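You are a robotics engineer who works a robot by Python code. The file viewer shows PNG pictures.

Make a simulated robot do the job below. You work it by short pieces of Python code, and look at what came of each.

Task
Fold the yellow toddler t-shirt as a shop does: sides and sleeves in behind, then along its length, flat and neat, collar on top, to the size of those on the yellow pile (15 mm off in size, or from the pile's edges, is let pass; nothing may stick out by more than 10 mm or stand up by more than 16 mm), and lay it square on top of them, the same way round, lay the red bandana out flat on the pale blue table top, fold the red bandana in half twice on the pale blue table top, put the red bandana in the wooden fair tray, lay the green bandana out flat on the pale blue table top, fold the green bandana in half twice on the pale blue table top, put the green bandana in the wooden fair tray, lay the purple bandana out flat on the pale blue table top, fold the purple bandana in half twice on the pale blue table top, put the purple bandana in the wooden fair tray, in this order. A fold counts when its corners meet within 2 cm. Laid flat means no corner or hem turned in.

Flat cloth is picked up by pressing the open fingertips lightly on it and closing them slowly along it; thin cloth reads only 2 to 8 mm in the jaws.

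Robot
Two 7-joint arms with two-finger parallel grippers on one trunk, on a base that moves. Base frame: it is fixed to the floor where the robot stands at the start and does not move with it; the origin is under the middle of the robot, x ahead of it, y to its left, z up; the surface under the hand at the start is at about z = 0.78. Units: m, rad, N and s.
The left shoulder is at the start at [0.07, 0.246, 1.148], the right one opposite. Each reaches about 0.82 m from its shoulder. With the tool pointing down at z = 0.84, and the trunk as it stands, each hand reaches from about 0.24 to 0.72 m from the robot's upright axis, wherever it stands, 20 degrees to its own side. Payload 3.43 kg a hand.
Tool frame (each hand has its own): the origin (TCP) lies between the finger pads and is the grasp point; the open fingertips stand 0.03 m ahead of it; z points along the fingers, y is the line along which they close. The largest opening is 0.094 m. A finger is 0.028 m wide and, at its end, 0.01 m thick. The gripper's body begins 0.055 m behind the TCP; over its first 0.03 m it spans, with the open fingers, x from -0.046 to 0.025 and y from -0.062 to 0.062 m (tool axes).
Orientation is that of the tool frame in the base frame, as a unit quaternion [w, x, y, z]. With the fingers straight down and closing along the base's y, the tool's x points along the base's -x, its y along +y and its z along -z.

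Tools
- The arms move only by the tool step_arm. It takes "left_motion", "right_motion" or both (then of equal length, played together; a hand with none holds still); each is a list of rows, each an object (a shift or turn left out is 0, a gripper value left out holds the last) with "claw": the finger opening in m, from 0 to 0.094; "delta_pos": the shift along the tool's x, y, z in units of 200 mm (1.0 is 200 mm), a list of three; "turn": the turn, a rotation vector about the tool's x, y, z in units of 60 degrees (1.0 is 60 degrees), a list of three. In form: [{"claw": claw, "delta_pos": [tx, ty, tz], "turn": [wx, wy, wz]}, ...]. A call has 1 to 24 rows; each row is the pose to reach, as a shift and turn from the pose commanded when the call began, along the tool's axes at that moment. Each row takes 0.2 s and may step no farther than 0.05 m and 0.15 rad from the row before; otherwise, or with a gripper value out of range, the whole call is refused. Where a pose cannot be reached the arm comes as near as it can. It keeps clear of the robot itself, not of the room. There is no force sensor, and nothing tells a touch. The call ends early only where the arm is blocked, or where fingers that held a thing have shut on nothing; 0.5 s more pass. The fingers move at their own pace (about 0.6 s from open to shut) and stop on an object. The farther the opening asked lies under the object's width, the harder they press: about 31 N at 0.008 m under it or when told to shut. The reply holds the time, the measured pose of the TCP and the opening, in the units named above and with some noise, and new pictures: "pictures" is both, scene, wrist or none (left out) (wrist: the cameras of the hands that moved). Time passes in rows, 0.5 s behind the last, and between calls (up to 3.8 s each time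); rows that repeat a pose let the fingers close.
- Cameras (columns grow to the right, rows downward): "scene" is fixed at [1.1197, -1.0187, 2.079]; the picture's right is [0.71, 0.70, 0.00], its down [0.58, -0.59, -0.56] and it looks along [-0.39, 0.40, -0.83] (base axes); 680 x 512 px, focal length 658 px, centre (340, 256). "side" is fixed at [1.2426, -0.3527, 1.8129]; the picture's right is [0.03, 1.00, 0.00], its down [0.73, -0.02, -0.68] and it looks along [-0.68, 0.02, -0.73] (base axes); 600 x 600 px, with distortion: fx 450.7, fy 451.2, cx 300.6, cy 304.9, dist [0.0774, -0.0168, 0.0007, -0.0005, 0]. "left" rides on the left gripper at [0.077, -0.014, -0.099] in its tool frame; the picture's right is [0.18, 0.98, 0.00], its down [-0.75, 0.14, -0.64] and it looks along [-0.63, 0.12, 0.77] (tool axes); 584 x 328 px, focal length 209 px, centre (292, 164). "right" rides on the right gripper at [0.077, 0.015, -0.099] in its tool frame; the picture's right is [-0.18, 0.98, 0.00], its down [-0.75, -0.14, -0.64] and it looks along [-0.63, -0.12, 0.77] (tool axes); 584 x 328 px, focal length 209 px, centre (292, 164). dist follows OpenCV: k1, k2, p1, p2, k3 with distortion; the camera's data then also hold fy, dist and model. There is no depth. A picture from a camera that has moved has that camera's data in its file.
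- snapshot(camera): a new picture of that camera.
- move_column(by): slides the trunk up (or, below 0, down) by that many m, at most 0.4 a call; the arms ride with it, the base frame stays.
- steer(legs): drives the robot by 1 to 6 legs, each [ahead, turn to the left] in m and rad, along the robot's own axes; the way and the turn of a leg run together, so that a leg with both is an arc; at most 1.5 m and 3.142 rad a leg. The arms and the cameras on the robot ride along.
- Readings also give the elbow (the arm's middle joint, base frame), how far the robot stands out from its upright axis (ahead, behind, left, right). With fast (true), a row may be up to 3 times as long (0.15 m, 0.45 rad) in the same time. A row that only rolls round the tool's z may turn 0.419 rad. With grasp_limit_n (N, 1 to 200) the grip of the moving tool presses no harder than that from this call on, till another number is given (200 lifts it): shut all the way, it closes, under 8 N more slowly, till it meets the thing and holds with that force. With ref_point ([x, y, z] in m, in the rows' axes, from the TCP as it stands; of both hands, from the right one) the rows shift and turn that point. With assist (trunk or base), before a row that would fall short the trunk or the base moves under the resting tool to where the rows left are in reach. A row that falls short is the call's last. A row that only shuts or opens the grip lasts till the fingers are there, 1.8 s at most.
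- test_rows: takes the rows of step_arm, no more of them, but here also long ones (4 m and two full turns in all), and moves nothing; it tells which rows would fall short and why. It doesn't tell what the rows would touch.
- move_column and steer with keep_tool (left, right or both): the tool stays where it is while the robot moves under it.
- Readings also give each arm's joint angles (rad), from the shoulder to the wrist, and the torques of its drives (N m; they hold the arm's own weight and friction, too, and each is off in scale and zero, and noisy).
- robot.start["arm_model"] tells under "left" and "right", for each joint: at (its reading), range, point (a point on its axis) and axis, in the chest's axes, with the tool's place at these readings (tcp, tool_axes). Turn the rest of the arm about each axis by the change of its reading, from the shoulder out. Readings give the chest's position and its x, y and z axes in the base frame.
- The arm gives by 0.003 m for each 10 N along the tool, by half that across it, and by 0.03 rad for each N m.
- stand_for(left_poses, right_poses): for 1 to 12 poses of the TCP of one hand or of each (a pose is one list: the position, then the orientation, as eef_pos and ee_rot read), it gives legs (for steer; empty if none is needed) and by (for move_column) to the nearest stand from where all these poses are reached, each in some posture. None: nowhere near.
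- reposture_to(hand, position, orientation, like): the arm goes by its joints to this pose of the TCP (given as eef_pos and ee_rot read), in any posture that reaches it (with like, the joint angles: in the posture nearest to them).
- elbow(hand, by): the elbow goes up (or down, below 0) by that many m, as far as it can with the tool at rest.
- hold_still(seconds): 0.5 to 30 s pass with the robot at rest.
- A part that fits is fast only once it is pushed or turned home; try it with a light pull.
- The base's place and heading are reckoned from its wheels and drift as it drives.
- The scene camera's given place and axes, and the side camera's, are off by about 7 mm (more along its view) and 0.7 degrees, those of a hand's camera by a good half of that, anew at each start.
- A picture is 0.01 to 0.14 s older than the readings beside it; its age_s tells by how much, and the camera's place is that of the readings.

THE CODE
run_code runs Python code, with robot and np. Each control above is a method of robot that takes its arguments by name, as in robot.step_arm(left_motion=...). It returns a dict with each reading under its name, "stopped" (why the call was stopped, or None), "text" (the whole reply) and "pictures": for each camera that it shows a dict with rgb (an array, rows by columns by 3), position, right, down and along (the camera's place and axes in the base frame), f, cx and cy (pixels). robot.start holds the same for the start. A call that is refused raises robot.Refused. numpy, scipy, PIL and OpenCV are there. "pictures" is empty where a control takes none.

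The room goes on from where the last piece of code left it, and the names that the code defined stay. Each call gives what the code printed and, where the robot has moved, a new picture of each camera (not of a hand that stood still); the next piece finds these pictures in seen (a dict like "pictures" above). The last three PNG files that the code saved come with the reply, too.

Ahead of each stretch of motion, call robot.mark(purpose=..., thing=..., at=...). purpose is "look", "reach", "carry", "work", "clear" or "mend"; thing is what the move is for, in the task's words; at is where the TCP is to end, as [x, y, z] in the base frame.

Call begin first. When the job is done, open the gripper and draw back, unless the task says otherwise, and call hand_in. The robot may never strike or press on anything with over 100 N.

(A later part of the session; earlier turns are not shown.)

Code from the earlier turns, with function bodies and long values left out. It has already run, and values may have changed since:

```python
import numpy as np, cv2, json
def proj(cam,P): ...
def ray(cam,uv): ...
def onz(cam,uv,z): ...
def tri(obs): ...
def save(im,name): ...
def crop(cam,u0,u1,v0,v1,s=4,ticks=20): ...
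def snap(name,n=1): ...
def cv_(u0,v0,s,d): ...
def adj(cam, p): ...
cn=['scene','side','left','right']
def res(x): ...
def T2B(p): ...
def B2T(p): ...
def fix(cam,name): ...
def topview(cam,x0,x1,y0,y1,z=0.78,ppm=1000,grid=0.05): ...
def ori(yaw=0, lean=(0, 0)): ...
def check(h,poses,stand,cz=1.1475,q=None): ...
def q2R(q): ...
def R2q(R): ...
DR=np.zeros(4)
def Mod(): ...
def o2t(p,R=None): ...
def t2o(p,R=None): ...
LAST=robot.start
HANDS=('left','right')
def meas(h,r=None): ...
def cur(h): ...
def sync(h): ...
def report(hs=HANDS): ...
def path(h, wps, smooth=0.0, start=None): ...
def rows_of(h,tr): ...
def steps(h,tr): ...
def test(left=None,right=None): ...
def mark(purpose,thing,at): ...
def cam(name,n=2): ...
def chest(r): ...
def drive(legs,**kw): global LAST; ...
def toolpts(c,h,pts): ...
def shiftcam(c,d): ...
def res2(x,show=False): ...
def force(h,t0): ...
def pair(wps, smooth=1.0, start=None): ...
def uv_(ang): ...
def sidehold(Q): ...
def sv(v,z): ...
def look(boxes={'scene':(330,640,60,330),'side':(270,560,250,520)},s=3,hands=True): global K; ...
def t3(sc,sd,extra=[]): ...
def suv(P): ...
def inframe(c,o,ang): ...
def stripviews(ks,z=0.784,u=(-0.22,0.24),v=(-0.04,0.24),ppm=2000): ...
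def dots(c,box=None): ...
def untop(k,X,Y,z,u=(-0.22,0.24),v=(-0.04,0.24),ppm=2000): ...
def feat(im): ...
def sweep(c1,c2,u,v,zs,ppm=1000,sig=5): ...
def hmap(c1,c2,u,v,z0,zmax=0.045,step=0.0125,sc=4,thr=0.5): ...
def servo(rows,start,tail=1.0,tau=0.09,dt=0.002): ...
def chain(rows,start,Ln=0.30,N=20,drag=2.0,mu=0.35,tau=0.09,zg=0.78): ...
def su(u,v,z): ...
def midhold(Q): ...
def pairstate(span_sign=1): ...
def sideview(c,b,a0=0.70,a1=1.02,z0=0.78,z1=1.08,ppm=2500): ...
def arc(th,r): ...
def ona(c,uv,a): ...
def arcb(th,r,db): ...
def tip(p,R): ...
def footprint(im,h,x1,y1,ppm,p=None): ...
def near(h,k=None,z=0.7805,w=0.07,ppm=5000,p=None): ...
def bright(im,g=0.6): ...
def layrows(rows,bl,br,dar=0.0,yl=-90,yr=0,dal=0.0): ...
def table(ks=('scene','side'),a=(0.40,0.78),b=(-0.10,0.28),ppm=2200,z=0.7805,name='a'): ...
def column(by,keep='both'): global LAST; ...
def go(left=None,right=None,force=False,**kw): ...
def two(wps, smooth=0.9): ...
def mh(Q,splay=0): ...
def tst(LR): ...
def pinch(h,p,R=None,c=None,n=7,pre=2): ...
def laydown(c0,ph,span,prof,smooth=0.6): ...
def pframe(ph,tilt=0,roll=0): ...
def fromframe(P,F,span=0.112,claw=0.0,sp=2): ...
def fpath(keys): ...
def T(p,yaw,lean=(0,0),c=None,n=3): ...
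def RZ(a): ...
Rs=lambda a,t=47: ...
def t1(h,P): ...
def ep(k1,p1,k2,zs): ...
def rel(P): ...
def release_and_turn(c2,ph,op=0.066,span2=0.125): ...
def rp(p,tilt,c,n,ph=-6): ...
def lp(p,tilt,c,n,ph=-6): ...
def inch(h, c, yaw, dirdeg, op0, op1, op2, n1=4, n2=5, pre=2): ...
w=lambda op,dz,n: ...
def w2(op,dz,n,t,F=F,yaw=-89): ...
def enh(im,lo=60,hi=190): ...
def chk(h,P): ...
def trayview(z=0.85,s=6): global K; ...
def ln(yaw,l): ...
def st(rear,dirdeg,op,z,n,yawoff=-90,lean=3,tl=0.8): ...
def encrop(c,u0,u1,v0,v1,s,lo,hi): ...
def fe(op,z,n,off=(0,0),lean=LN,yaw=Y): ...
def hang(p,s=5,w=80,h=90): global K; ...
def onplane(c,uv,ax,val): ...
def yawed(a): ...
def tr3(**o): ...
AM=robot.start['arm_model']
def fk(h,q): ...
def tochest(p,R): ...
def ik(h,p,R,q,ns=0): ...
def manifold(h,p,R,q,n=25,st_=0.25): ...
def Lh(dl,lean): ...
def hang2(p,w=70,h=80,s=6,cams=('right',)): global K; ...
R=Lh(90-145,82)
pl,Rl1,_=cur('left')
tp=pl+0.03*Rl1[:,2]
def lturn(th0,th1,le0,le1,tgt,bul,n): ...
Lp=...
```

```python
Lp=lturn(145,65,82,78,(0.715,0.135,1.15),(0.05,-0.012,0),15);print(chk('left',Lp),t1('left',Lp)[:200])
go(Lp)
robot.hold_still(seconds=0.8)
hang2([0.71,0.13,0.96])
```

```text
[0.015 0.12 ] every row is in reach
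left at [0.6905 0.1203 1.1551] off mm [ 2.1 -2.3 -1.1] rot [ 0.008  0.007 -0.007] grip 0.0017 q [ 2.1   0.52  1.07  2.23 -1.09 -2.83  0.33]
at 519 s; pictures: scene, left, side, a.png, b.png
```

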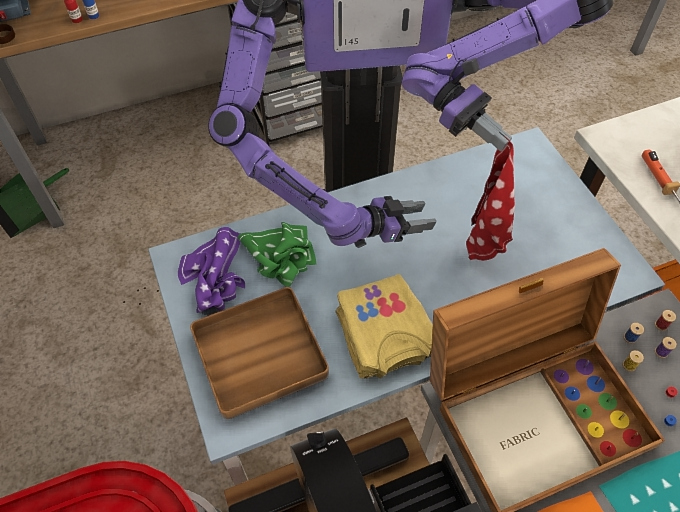

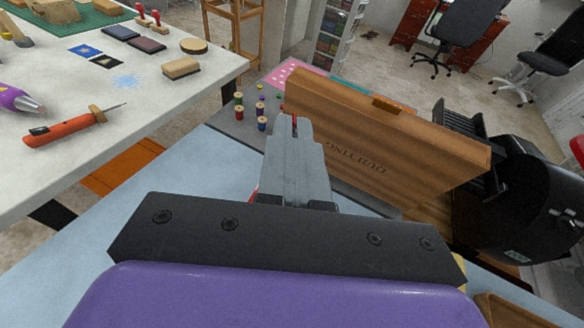

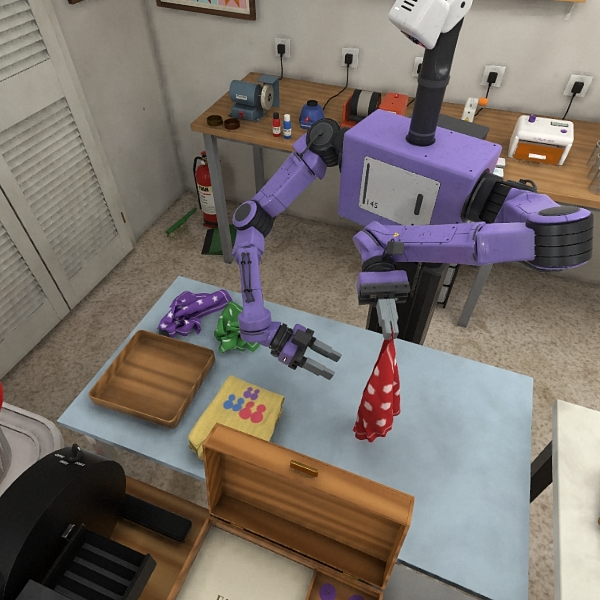

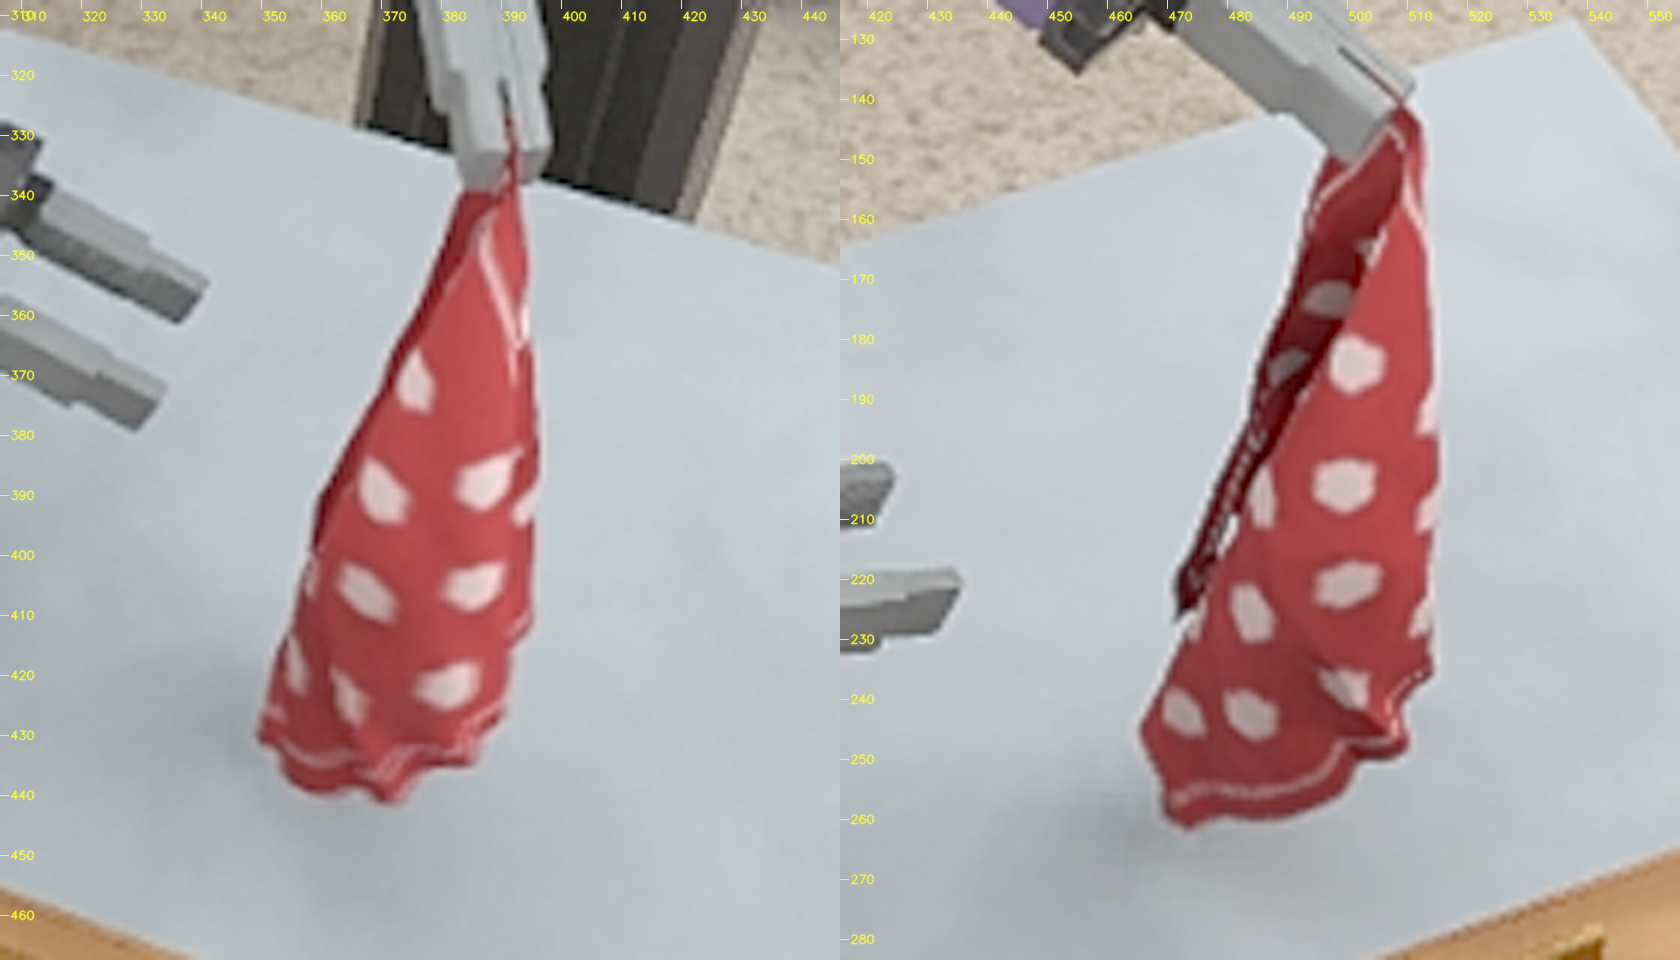

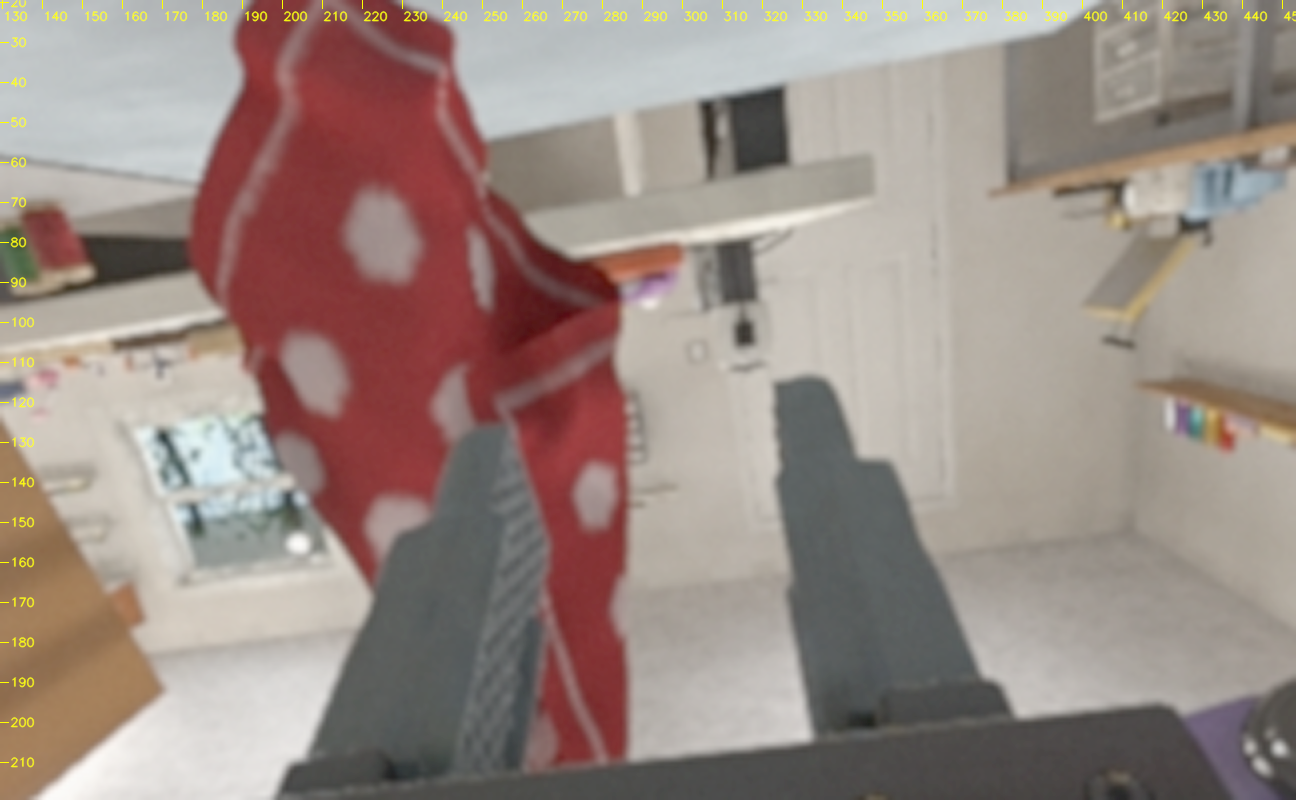

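```python
K={k:cam(k,2) for k in cn}
save(np.hstack([bright(crop(K['scene'],455,505,190,250,14,10)),encrop(K['right'],220,304,80,150,12) if False else cv2.convertScaleAbs(crop(K['right'],220,304,80,150,12,10),alpha=2.2,beta=-30)]),'a')
tr3(scene=(472,226.5),right=(246,112))
tr3(scene=(475,222),right=(254,120))
```

```text
[0.7116 0.1063 0.8946] [(-0.1, -1.0), (-1.9, -0.9)] {'side': (362.7, 400.3), 'left': (276.4, 256.0)}
[0.7077 0.1138 0.9049] [(-0.3, -1.5), (-2.8, -1.3)] {'side': (366.8, 397.6), 'left': (271.8, 254.1)}
at 519 s; pictures: a.png
```

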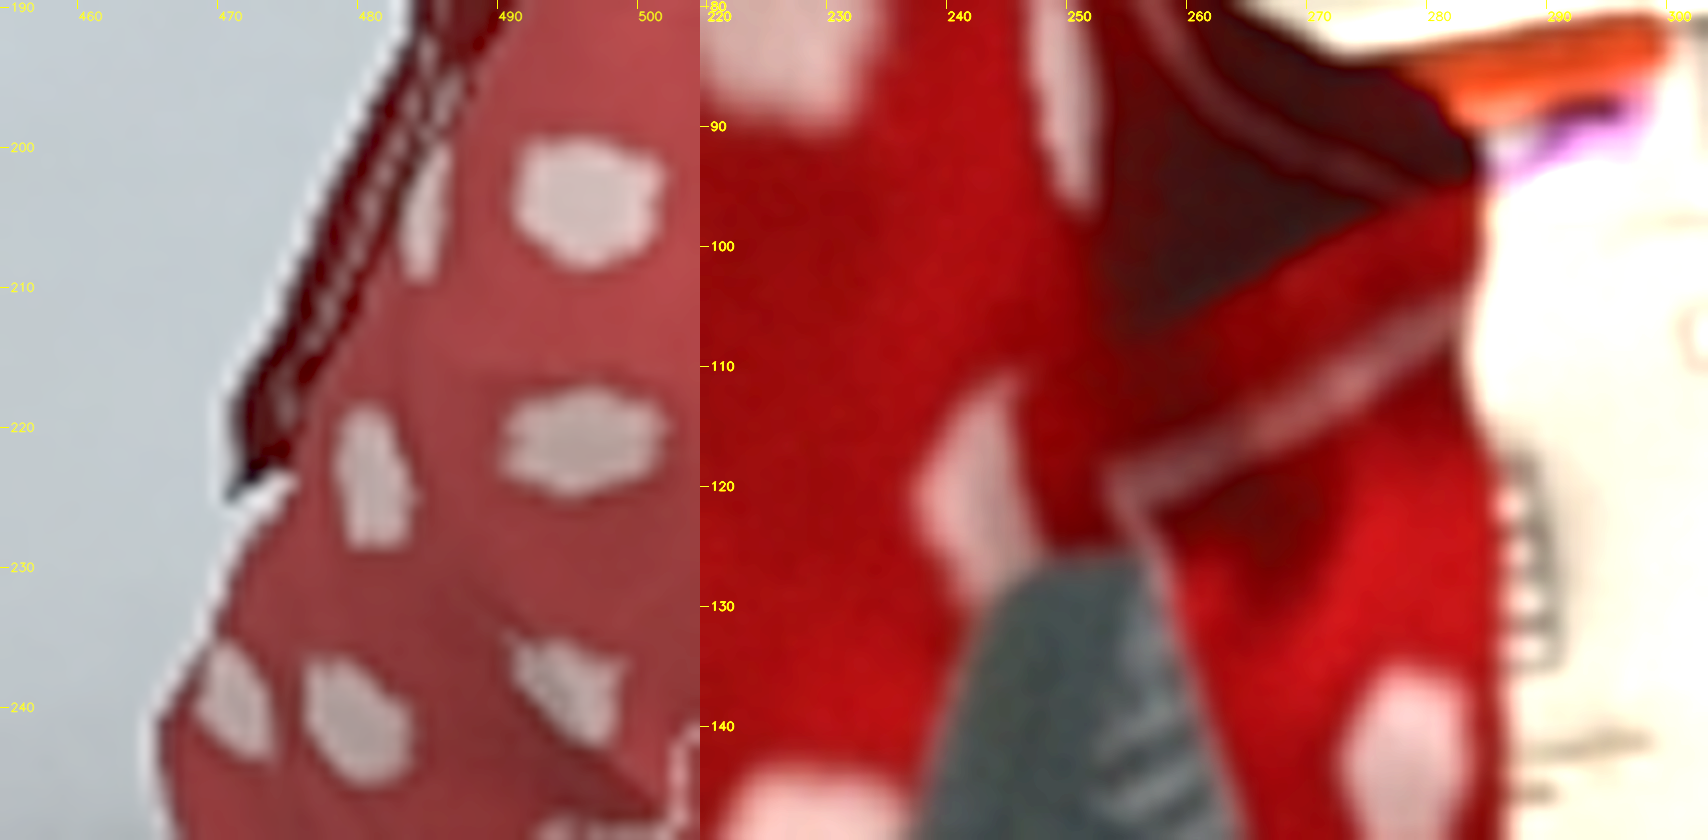

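```python
Rg2=ori(90,(0,74))
Rp=path('right',[(tip((0.70,0.085,0.915),Rg2),Rg2,0.036,5)],0)
print(t1('right',Rp+path('right',[(tip((0.702,0.13,0.908),Rg2),Rg2,0.036,3)],start=Rp[-1])))
mark('mend','red bandana',Rp[-1][0]);go(right=Rp)
K0=K;K={k:cam(k,2) for k in cn}
save(np.hstack([bright(crop(K['scene'],445,505,190,250,13,10)),cv2.convertScaleAbs(crop(K['right'],190,360,40,170,6,10),alpha=2.0,beta=-20)]),'a')
```

```text
every row is in reach
right at [0.7007 0.0558 0.9216] off mm [ 0.7 -0.4 -1.7] rot [-0.004 -0.007 -0.002] grip 0.0377 q [ 0.92  0.15  1.95  0.99 -0.57 -1.25 -1.24]
at 521 s; pictures: scene, right, side, a.png
```

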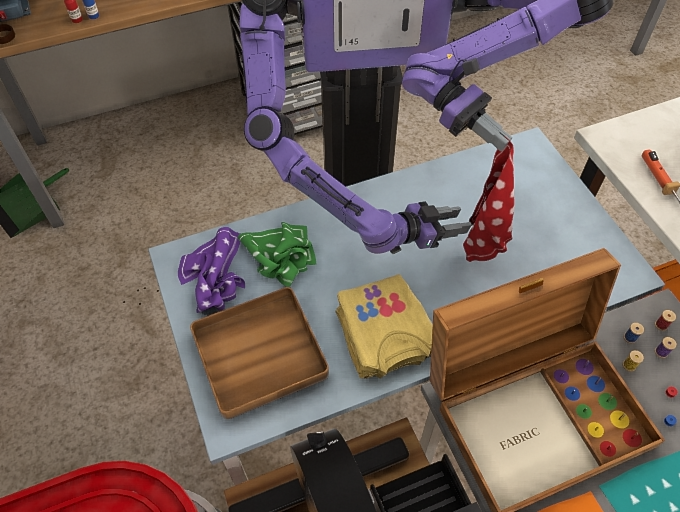

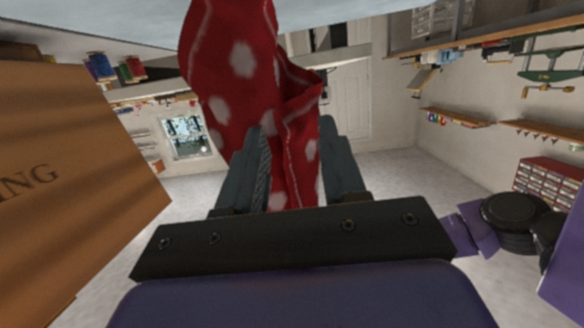

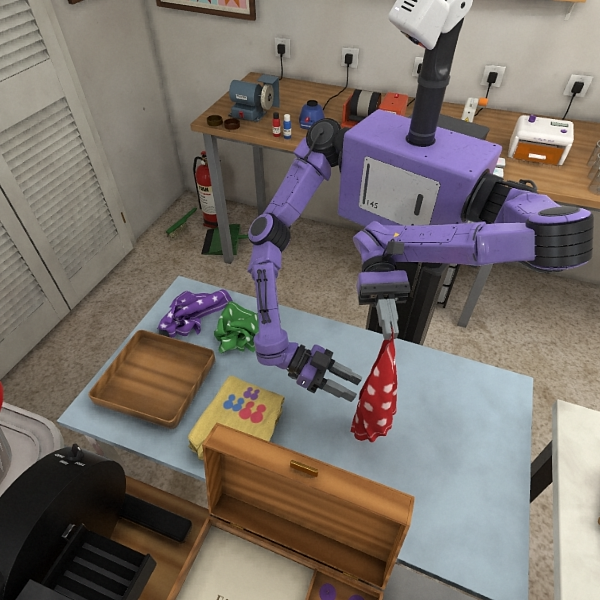

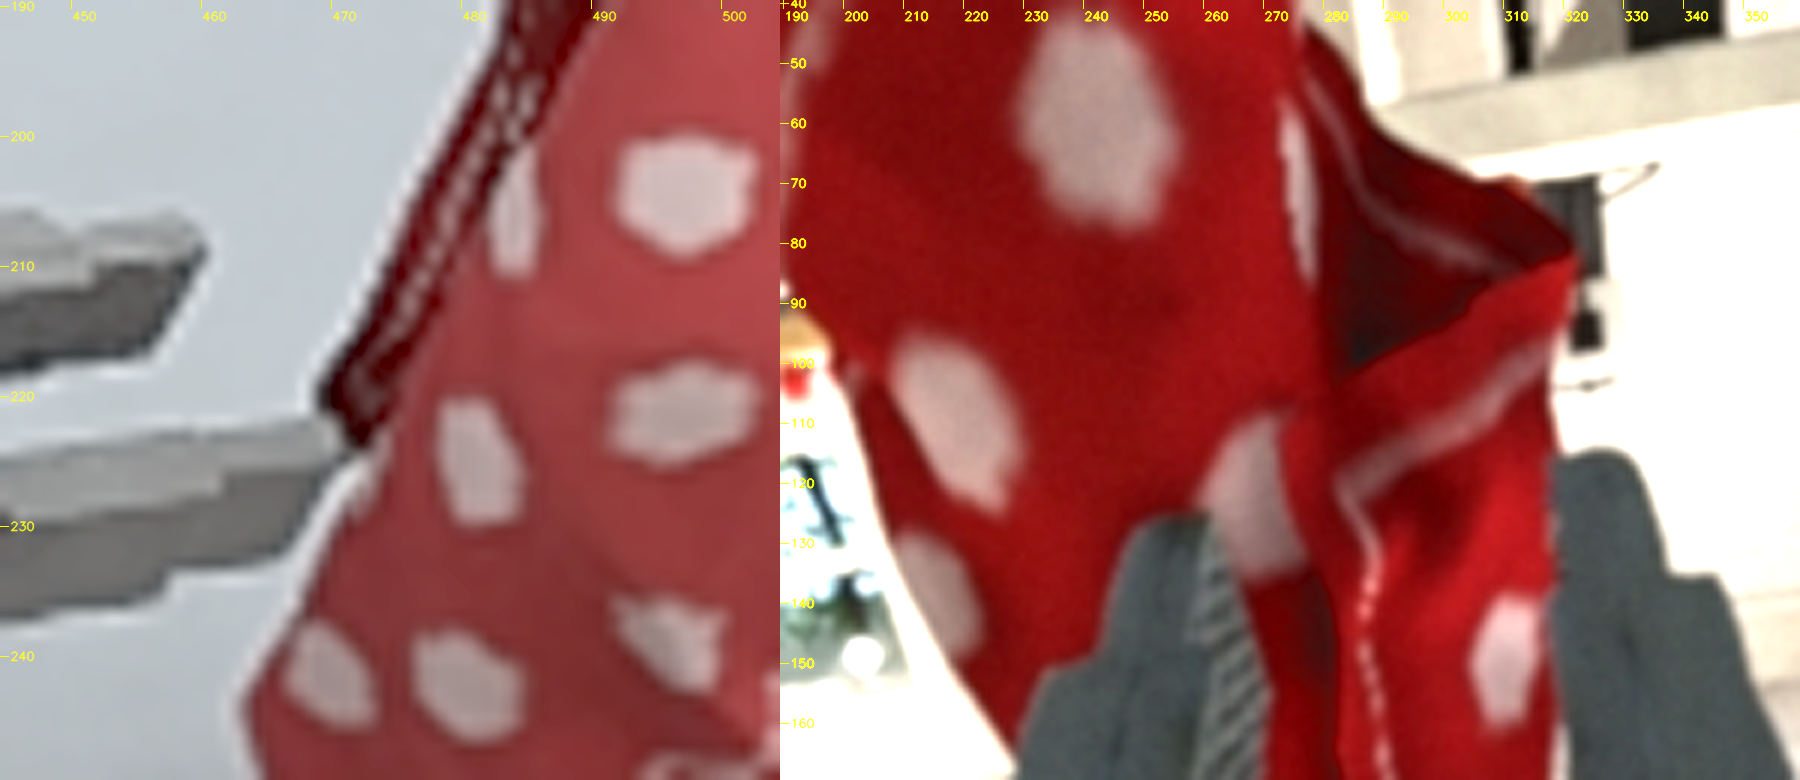

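```python
for a0,a1 in[((246,111),(272.5,111)),((254,120),(283.5,121)),((284.5,94),(322,83)),((237.5,121),(258.5,121)),((251,96),(278,86))]:
    P_,e=tri([(K0['right'],np.array(a0)+.5),(K['right'],np.array(a1)+.5)]);print(np.round(P_,4),np.round(e,1).tolist())
tr3(scene=(472,224),right=(272.5,111));tr3(scene=(472,219.5),right=(283.5,121))
```

```text
[0.7156 0.1234 0.8983] [[-0.4, 1.9], [0.7, -2.6]]
[0.708  0.1236 0.9093] [[-0.3, 1.1], [0.4, -1.5]]
[0.6691 0.1583 0.8859] [[0.0, 0.2], [-0.0, -0.3]]
[0.7349 0.1425 0.9095] [[-0.3, 0.8], [0.3, -1.1]]
[0.7111 0.1488 0.8814] [[0.0, 0.3], [-0.0, -0.5]]
[0.7123 0.1059 0.8988] [(0.2, 0.7), (1.8, 0.8)] {'side': (362.7, 399.6), 'left': (277.2, 255.0)}
[0.7058 0.1076 0.9079] [(0.1, 0.4), (1.0, 0.4)] {'side': (364.5, 395.4), 'left': (274.9, 256.8)}
at 521 s; pictures: none, as the robot has not moved
```

```python
Rp=path('right',[(tip((0.703,0.128,0.909),Rg2),Rg2,0.036,4),(None,None,0.0,5)],0)
go(right=Rp)
K={k:cam(k,2) for k in cn}
save(np.hstack([bright(crop(K['scene'],445,505,190,250,13,10)),cv2.convertScaleAbs(crop(K['right'],190,360,40,170,6,10),alpha=2.0,beta=-20)]),'a')
```

```text
right at [0.7044 0.0994 0.9153] off mm [ 1.4  0.2 -2. ] rot [-0.005 -0.005  0.001] grip 0.0064 q [ 0.94  0.04  1.92  0.89 -0.58 -1.2  -1.28]
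at 533 s; pictures: scene, right, side, a.png
```

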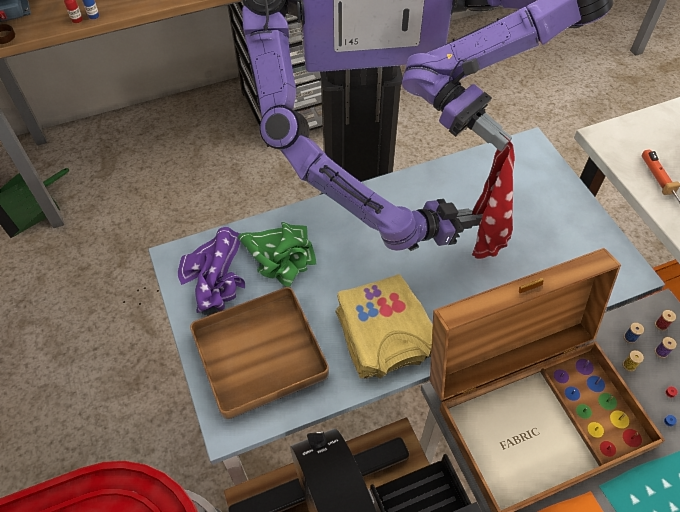

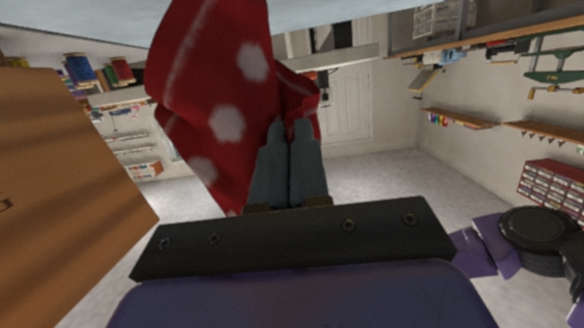

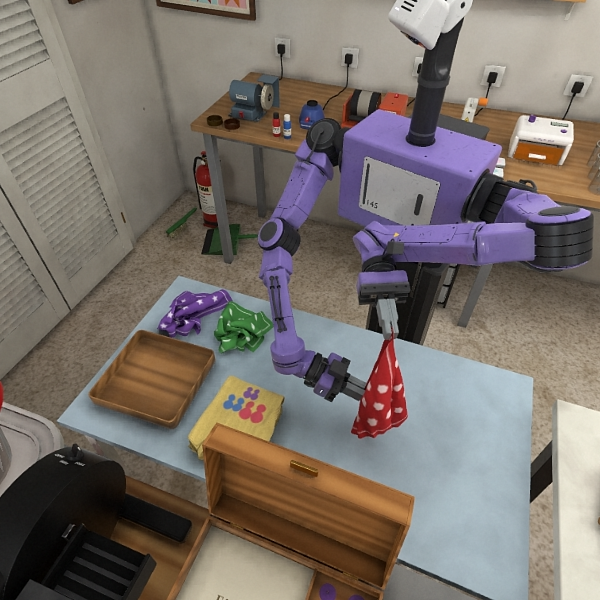

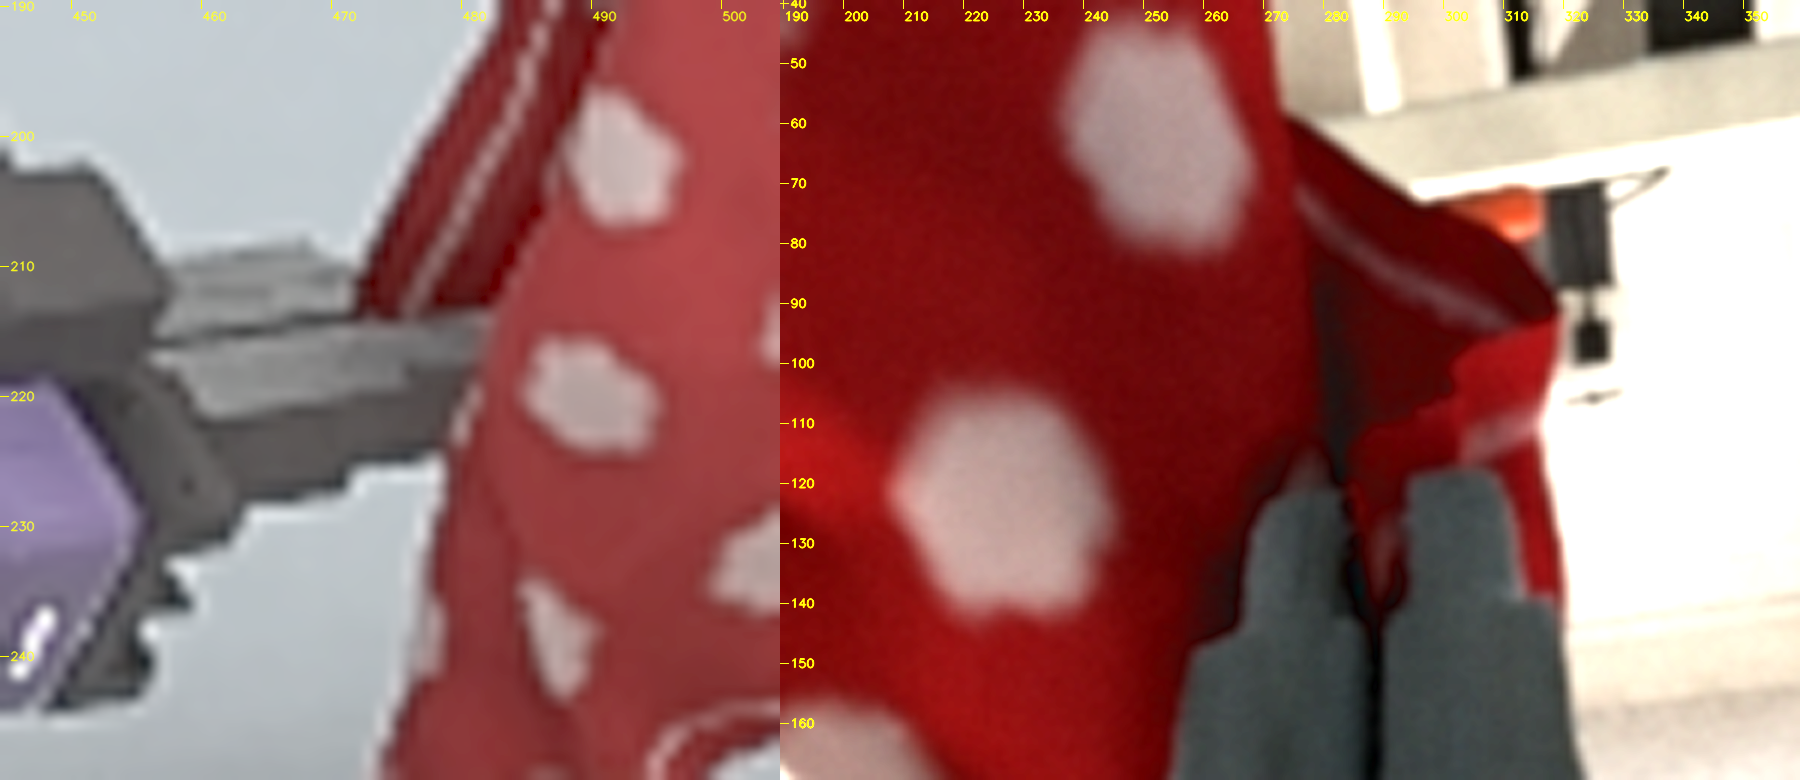

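```python
PS=np.array([0.775,0.105,1.065,2,0.232,22,0.0]);(le,),(re,)=mh([PS])
Lm=Lh(45,40);Rm=ori(90,(8,42))
Lp=path('left',[(tip((0.735,0.175,1.135),Lm),Lm,0.0,7),(le[0],le[1],0.0,9)],0.8)
Rp=path('right',[(tip((0.705,0.04,0.975),Rm),Rm,0.0,7),(re[0],re[1],0.0,9)],0.8)
print([round(float(np.linalg.norm((l[0]+0.03*l[1][:,2])-(r[0]+0.03*r[1][:,2]))),3) for l,r in zip(Lp,Rp)])
print(chk('left',Lp),chk('right',Rp),tst((Lp,Rp))[:300])
```

```text
[0.231, 0.223, 0.216, 0.212, 0.21, 0.209, 0.209, 0.205, 0.201, 0.199, 0.2, 0.202, 0.207, 0.213, 0.222, 0.232]
[0.011 0.114] [0.016 0.085] every row is in reach
at 533 s; pictures: scene, side
```

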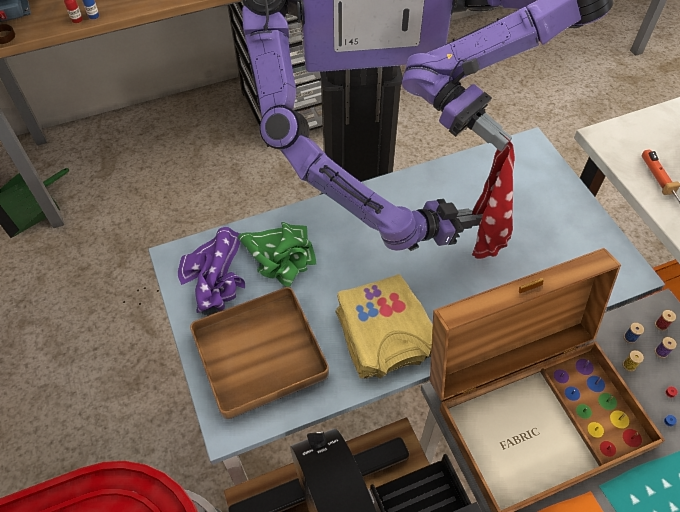

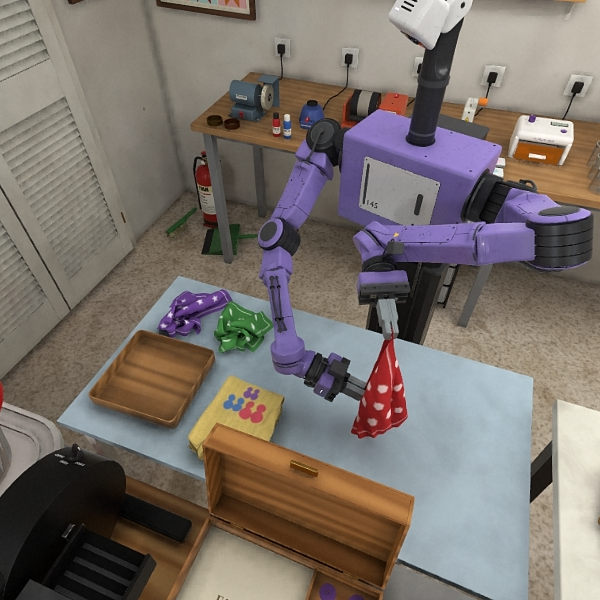

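```python
mark('mend','red bandana',re[0]);go(Lp,Rp)
hang2([0.77,0.105,0.96],w=85,h=85,s=5)
```

```text
left at [0.7619 0.2185 1.0916] off mm [ 2.2 -2.  -1.2] rot [ 0.005  0.003 -0.006] grip 0.0017 q [ 1.98  1.14  1.28  1.98 -1.21 -1.71  0.09]
right at [ 0.7685 -0.0105  1.0918] off mm [ 0.6  0.8 -1. ] rot [-0.003 -0.002 -0.005] grip 0.0064 q [ 1.82  0.05  1.4   1.18 -1.13 -1.5  -0.28]
at 540 s; pictures: scene, right, left, side, a.png, b.png
```

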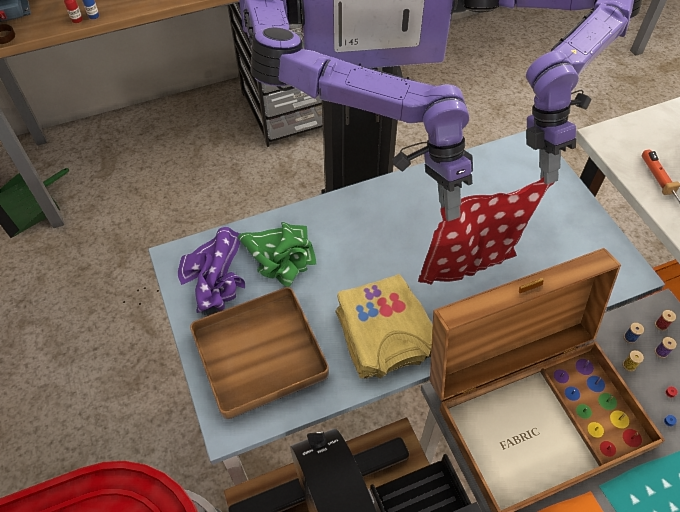

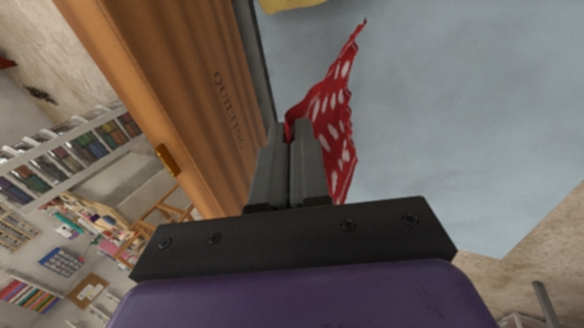

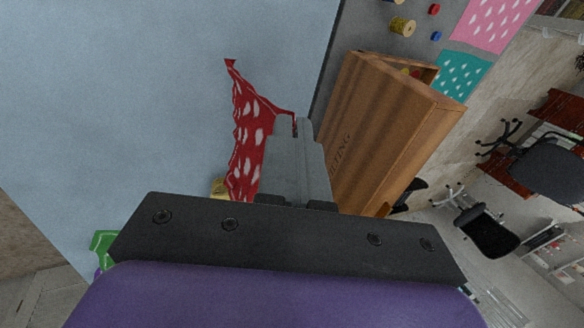

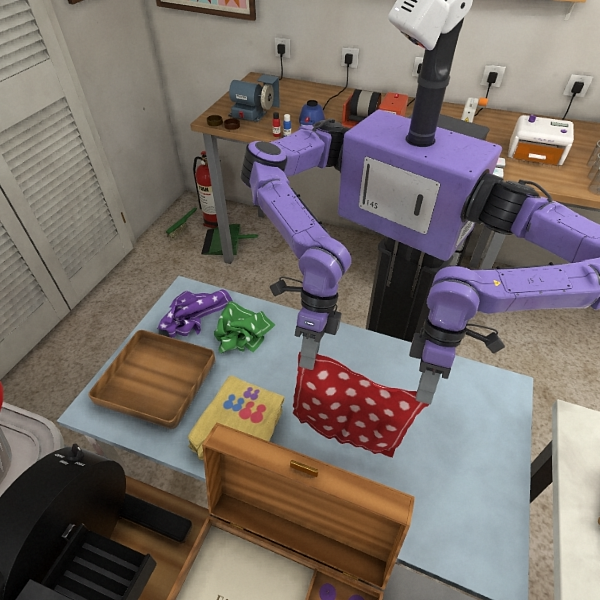

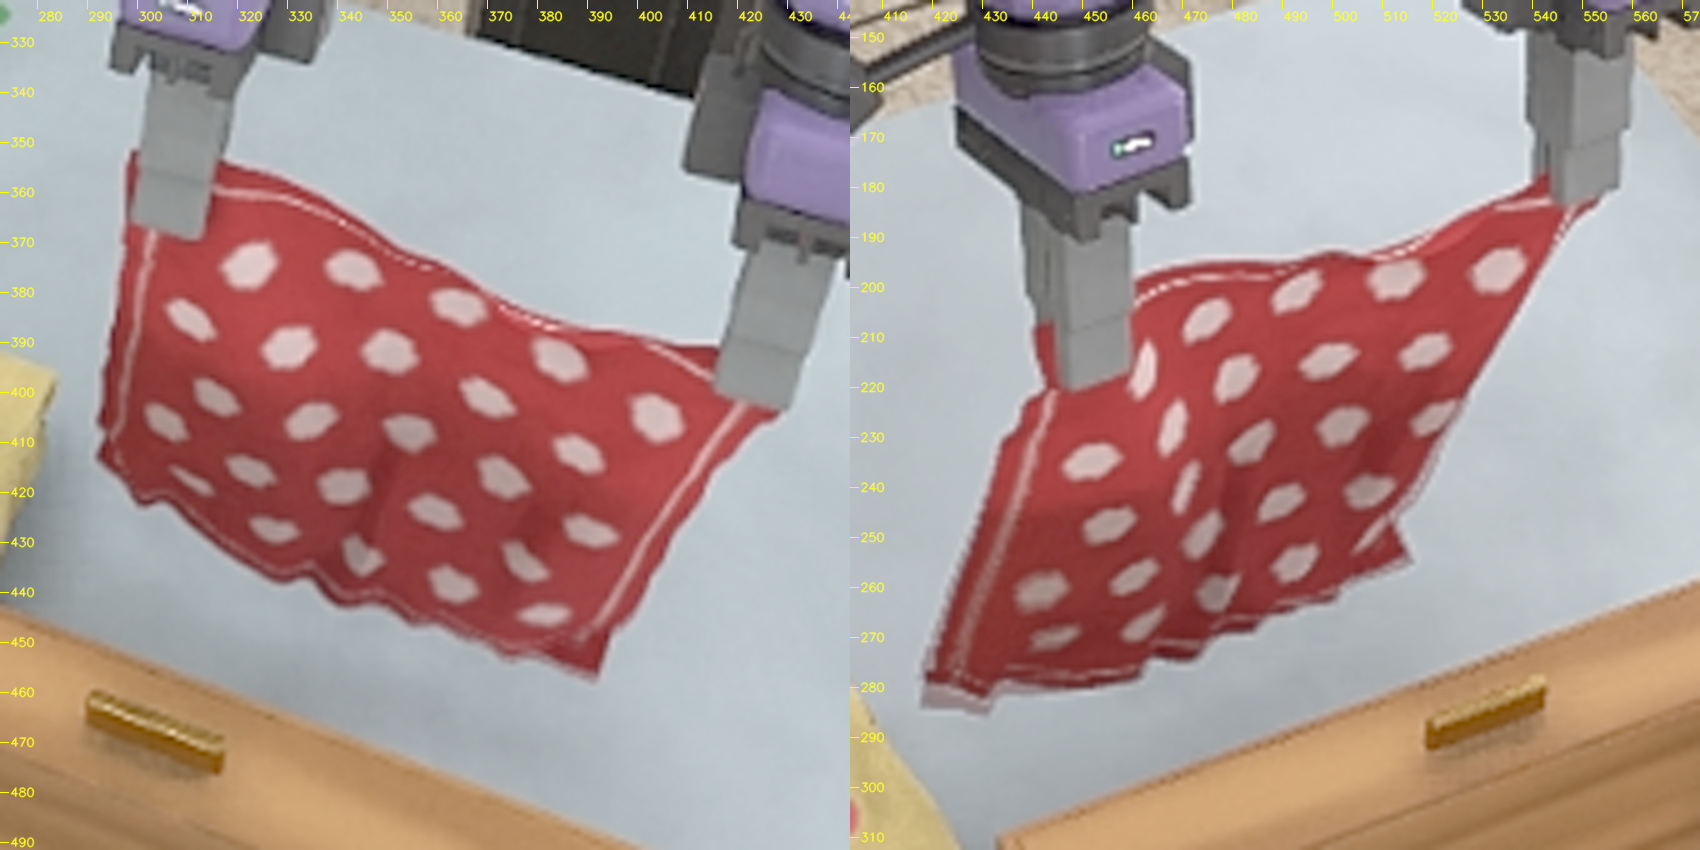

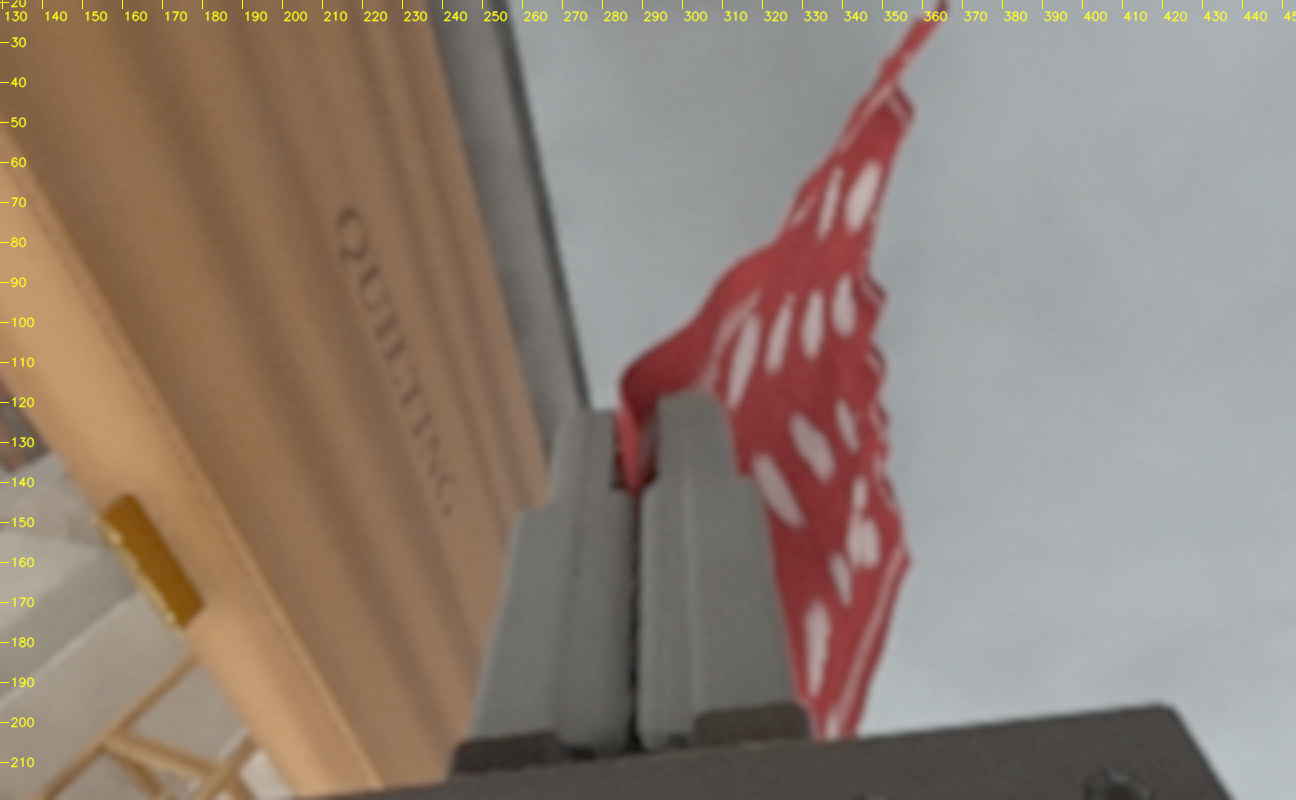

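```python
def deeper(LR,d,ramp=3):
    L,R=LR;return L,[(p+Rm[:,2]*d*min(1,(i+1)/ramp),Rm,c) for i,(p,Rm,c) in enumerate(R)]
prof=[(-0.022,1.062,25,0,2),(-0.028,1.055,27,0,1),(0.008,1.035,29,0,1),(0.048,1.012,31,0,1),(0.088,0.986,33,0,1),(0.128,0.958,35,0,1),(0.166,0.929,37,0,1),(0.202,0.899,39,0,1),(0.234,0.869,42,0,1),(0.26,0.841,44,0,1),(0.28,0.817,46,0,1),(0.292,0.801,47,0,1),(0.298,0.795,47,0,1)]
Q=laydown((0.775,0.105),2,0.243,prof,0)
def skew(Q,d,ramp=3,splay=0):
    L,R=mh(Q,splay);out=[]
    for i,(p,Rm,c) in enumerate(R):
        u,v=uv_(Q[i][3]);k=np.clip((Q[i][2]-0.80)/0.24,0,1)*np.pi/2
        out.append((p+d*min(1,(i+1)/ramp)*(u*np.cos(k)-np.array([0,0,1])*np.sin(k)),Rm,c))
    return L,out
LR=skew(Q,0.015)
print(chk('left',LR[0]),chk('right',LR[1]),tst(LR)[:400])
```

```text
[0.05  0.052] [0.047 0.052] left hand would fall short: row 7, 8, 9, 10, 11, 12, 13, 14 (row 7: joint 4 at its end (1 is at the shoulder); short by 0.026 m and 0.017 rad; another posture of the arm reaches the last pose; with assist the robot looks for a place from which the rows are in reach)
at 545 s; pictures: scene, side
```

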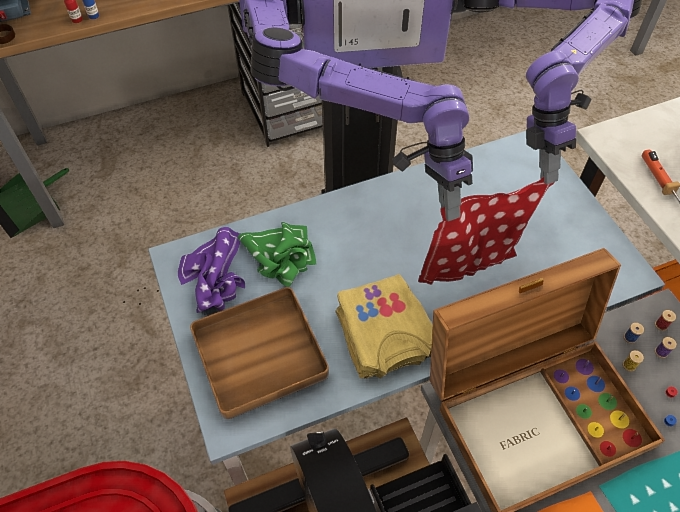

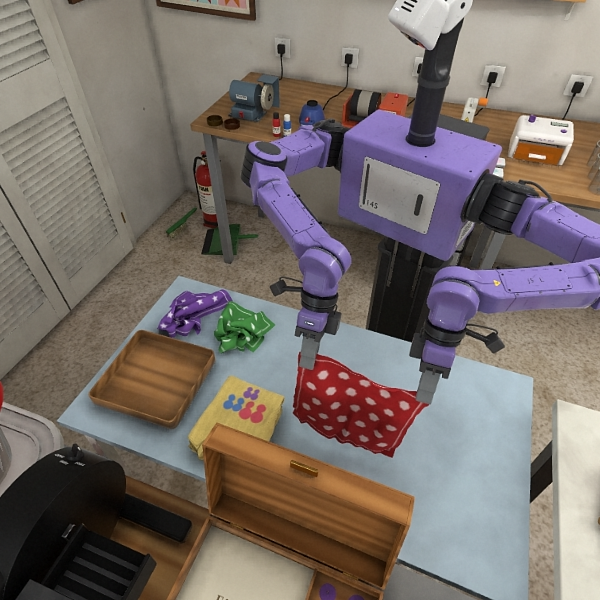

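```python
mark('mend','red bandana',LR[1][-1][0])
column(0.10)
prof=[(-0.022,1.062,24,0,2),(-0.028,1.055,25,0,1),(0.008,1.035,26,0,1),(0.047,1.012,27,0,1),(0.086,0.987,29,0,1),(0.124,0.960,31,0,1),(0.161,0.932,33,0,1),(0.197,0.903,36,0,1),(0.23,0.873,40,0,1),(0.258,0.843,43,0,1),(0.279,0.818,46,0,1),(0.292,0.801,47,0,1),(0.298,0.795,47,0,1)]
Q=laydown((0.775,0.105),2,0.243,prof,0)
LR=skew(Q,0.015)
print(chk('left',LR[0]),chk('right',LR[1]),tst(LR)[:400])
go(*LR);PS=Q[-1].copy()
K={k:cam(k,3) for k in cn}
table(a=(0.42,0.80),b=(-0.08,0.30))
```

```text
[0.1895, 0.0016, 1.2591] None
[0.048 0.07 ] [0.045 0.07 ] left hand would fall short: row 8, 9, 10, 11, 12, 13, 14 (row 8: joint 4 at its end (1 is at the shoulder); short by 0.021 m and 0.017 rad; another posture of the arm reaches the last pose; with assist the robot looks for a place from which the rows are in reach)
Traceback (most recent call last):
  File "code223", line 7, in <module>
    go(*LR);PS=Q[-1].copy()
    ~~^^^^^
  File "code64", line 12, in go
    if 'every row is in reach' not in r['text']: raise RuntimeError(r['text'])
                                                 ^^^^^^^^^^^^^^^^^^^^^^^^^^^^^
RuntimeError: left hand would fall short: row 8, 9, 10, 11, 12, 13, 14 (row 8: joint 4 at its end (1 is at the shoulder); short by 0.021 m and 0.017 rad; another posture of the arm reaches the last pose; with assist the robot looks for a place from which the rows are in reach)
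at 547 s; pictures: scene, side
```

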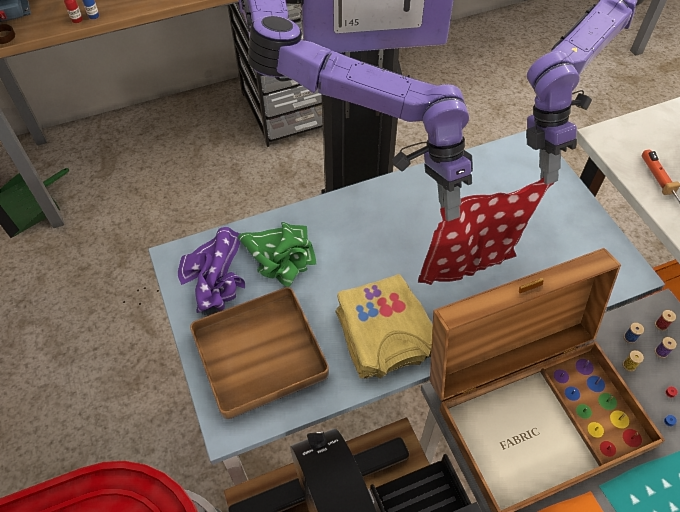

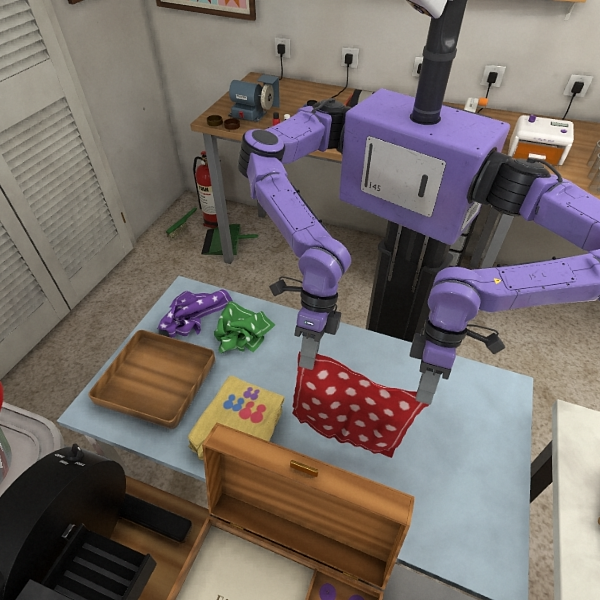

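```python
print(DR)
mark('mend','red bandana',cur('right')[0])
drive([[0,0.35]],keep_tool='both')
print(LAST['stopped'],LAST['text'][:300])
def shoulders():
    pc,Rc=chest(LAST);return {h:o2t(pc+Rc@np.array(AM[h]['point'][1]),np.eye(3))[0] for h in HANDS}
print(shoulders())
print(tst(skew(Q,0.015))[:300])
```

```text
[ 0.0007222   0.00245824 -0.00284193  0.        ]
[0.1921, 0.0068, -0.323] [0.62, 0.27, 0.44, 0.47]
left at [0.7609 0.2205 1.0916] off mm [ 1.2 -0.  -1.2] rot [ 0.005  0.003 -0.005] grip 0.0017 q [ 1.77  0.54  1.35  1.6  -1.31 -1.48 -0.08]
right at [ 0.7681 -0.0086  1.0914] off mm [ 0.3  2.7 -1.4] rot [-0.002 -0.003  0.001] grip 0.0064 q [ 1.86  0.62  1.23  1.69 -1.3  -1.43 -0.01]
None t: 552.0
left_eef_pos: [0.7851, -0.0954, 1.0916]
left_ee_rot: [0.155, 0.81, 0.554, 0.109]
left_grip_width: 0.0017
left_joint angles: [1.766, 0.539, 1.347, 1.6, -1.312, -1.482, -0.082]
left_joint torques: [17.48, 1.91, 6.58, -1.71, -0.73, 0.19, -0.08]
left_elbow: [0.619, 0.248, 1.305]
right_eef_pos: 
{'left': array([0.2249042 , 0.32838343, 1.26005997]), 'right': array([ 0.26307217, -0.1626391 ,  1.26001222])}
every row is in reach
at 553 s; pictures: scene, side
```

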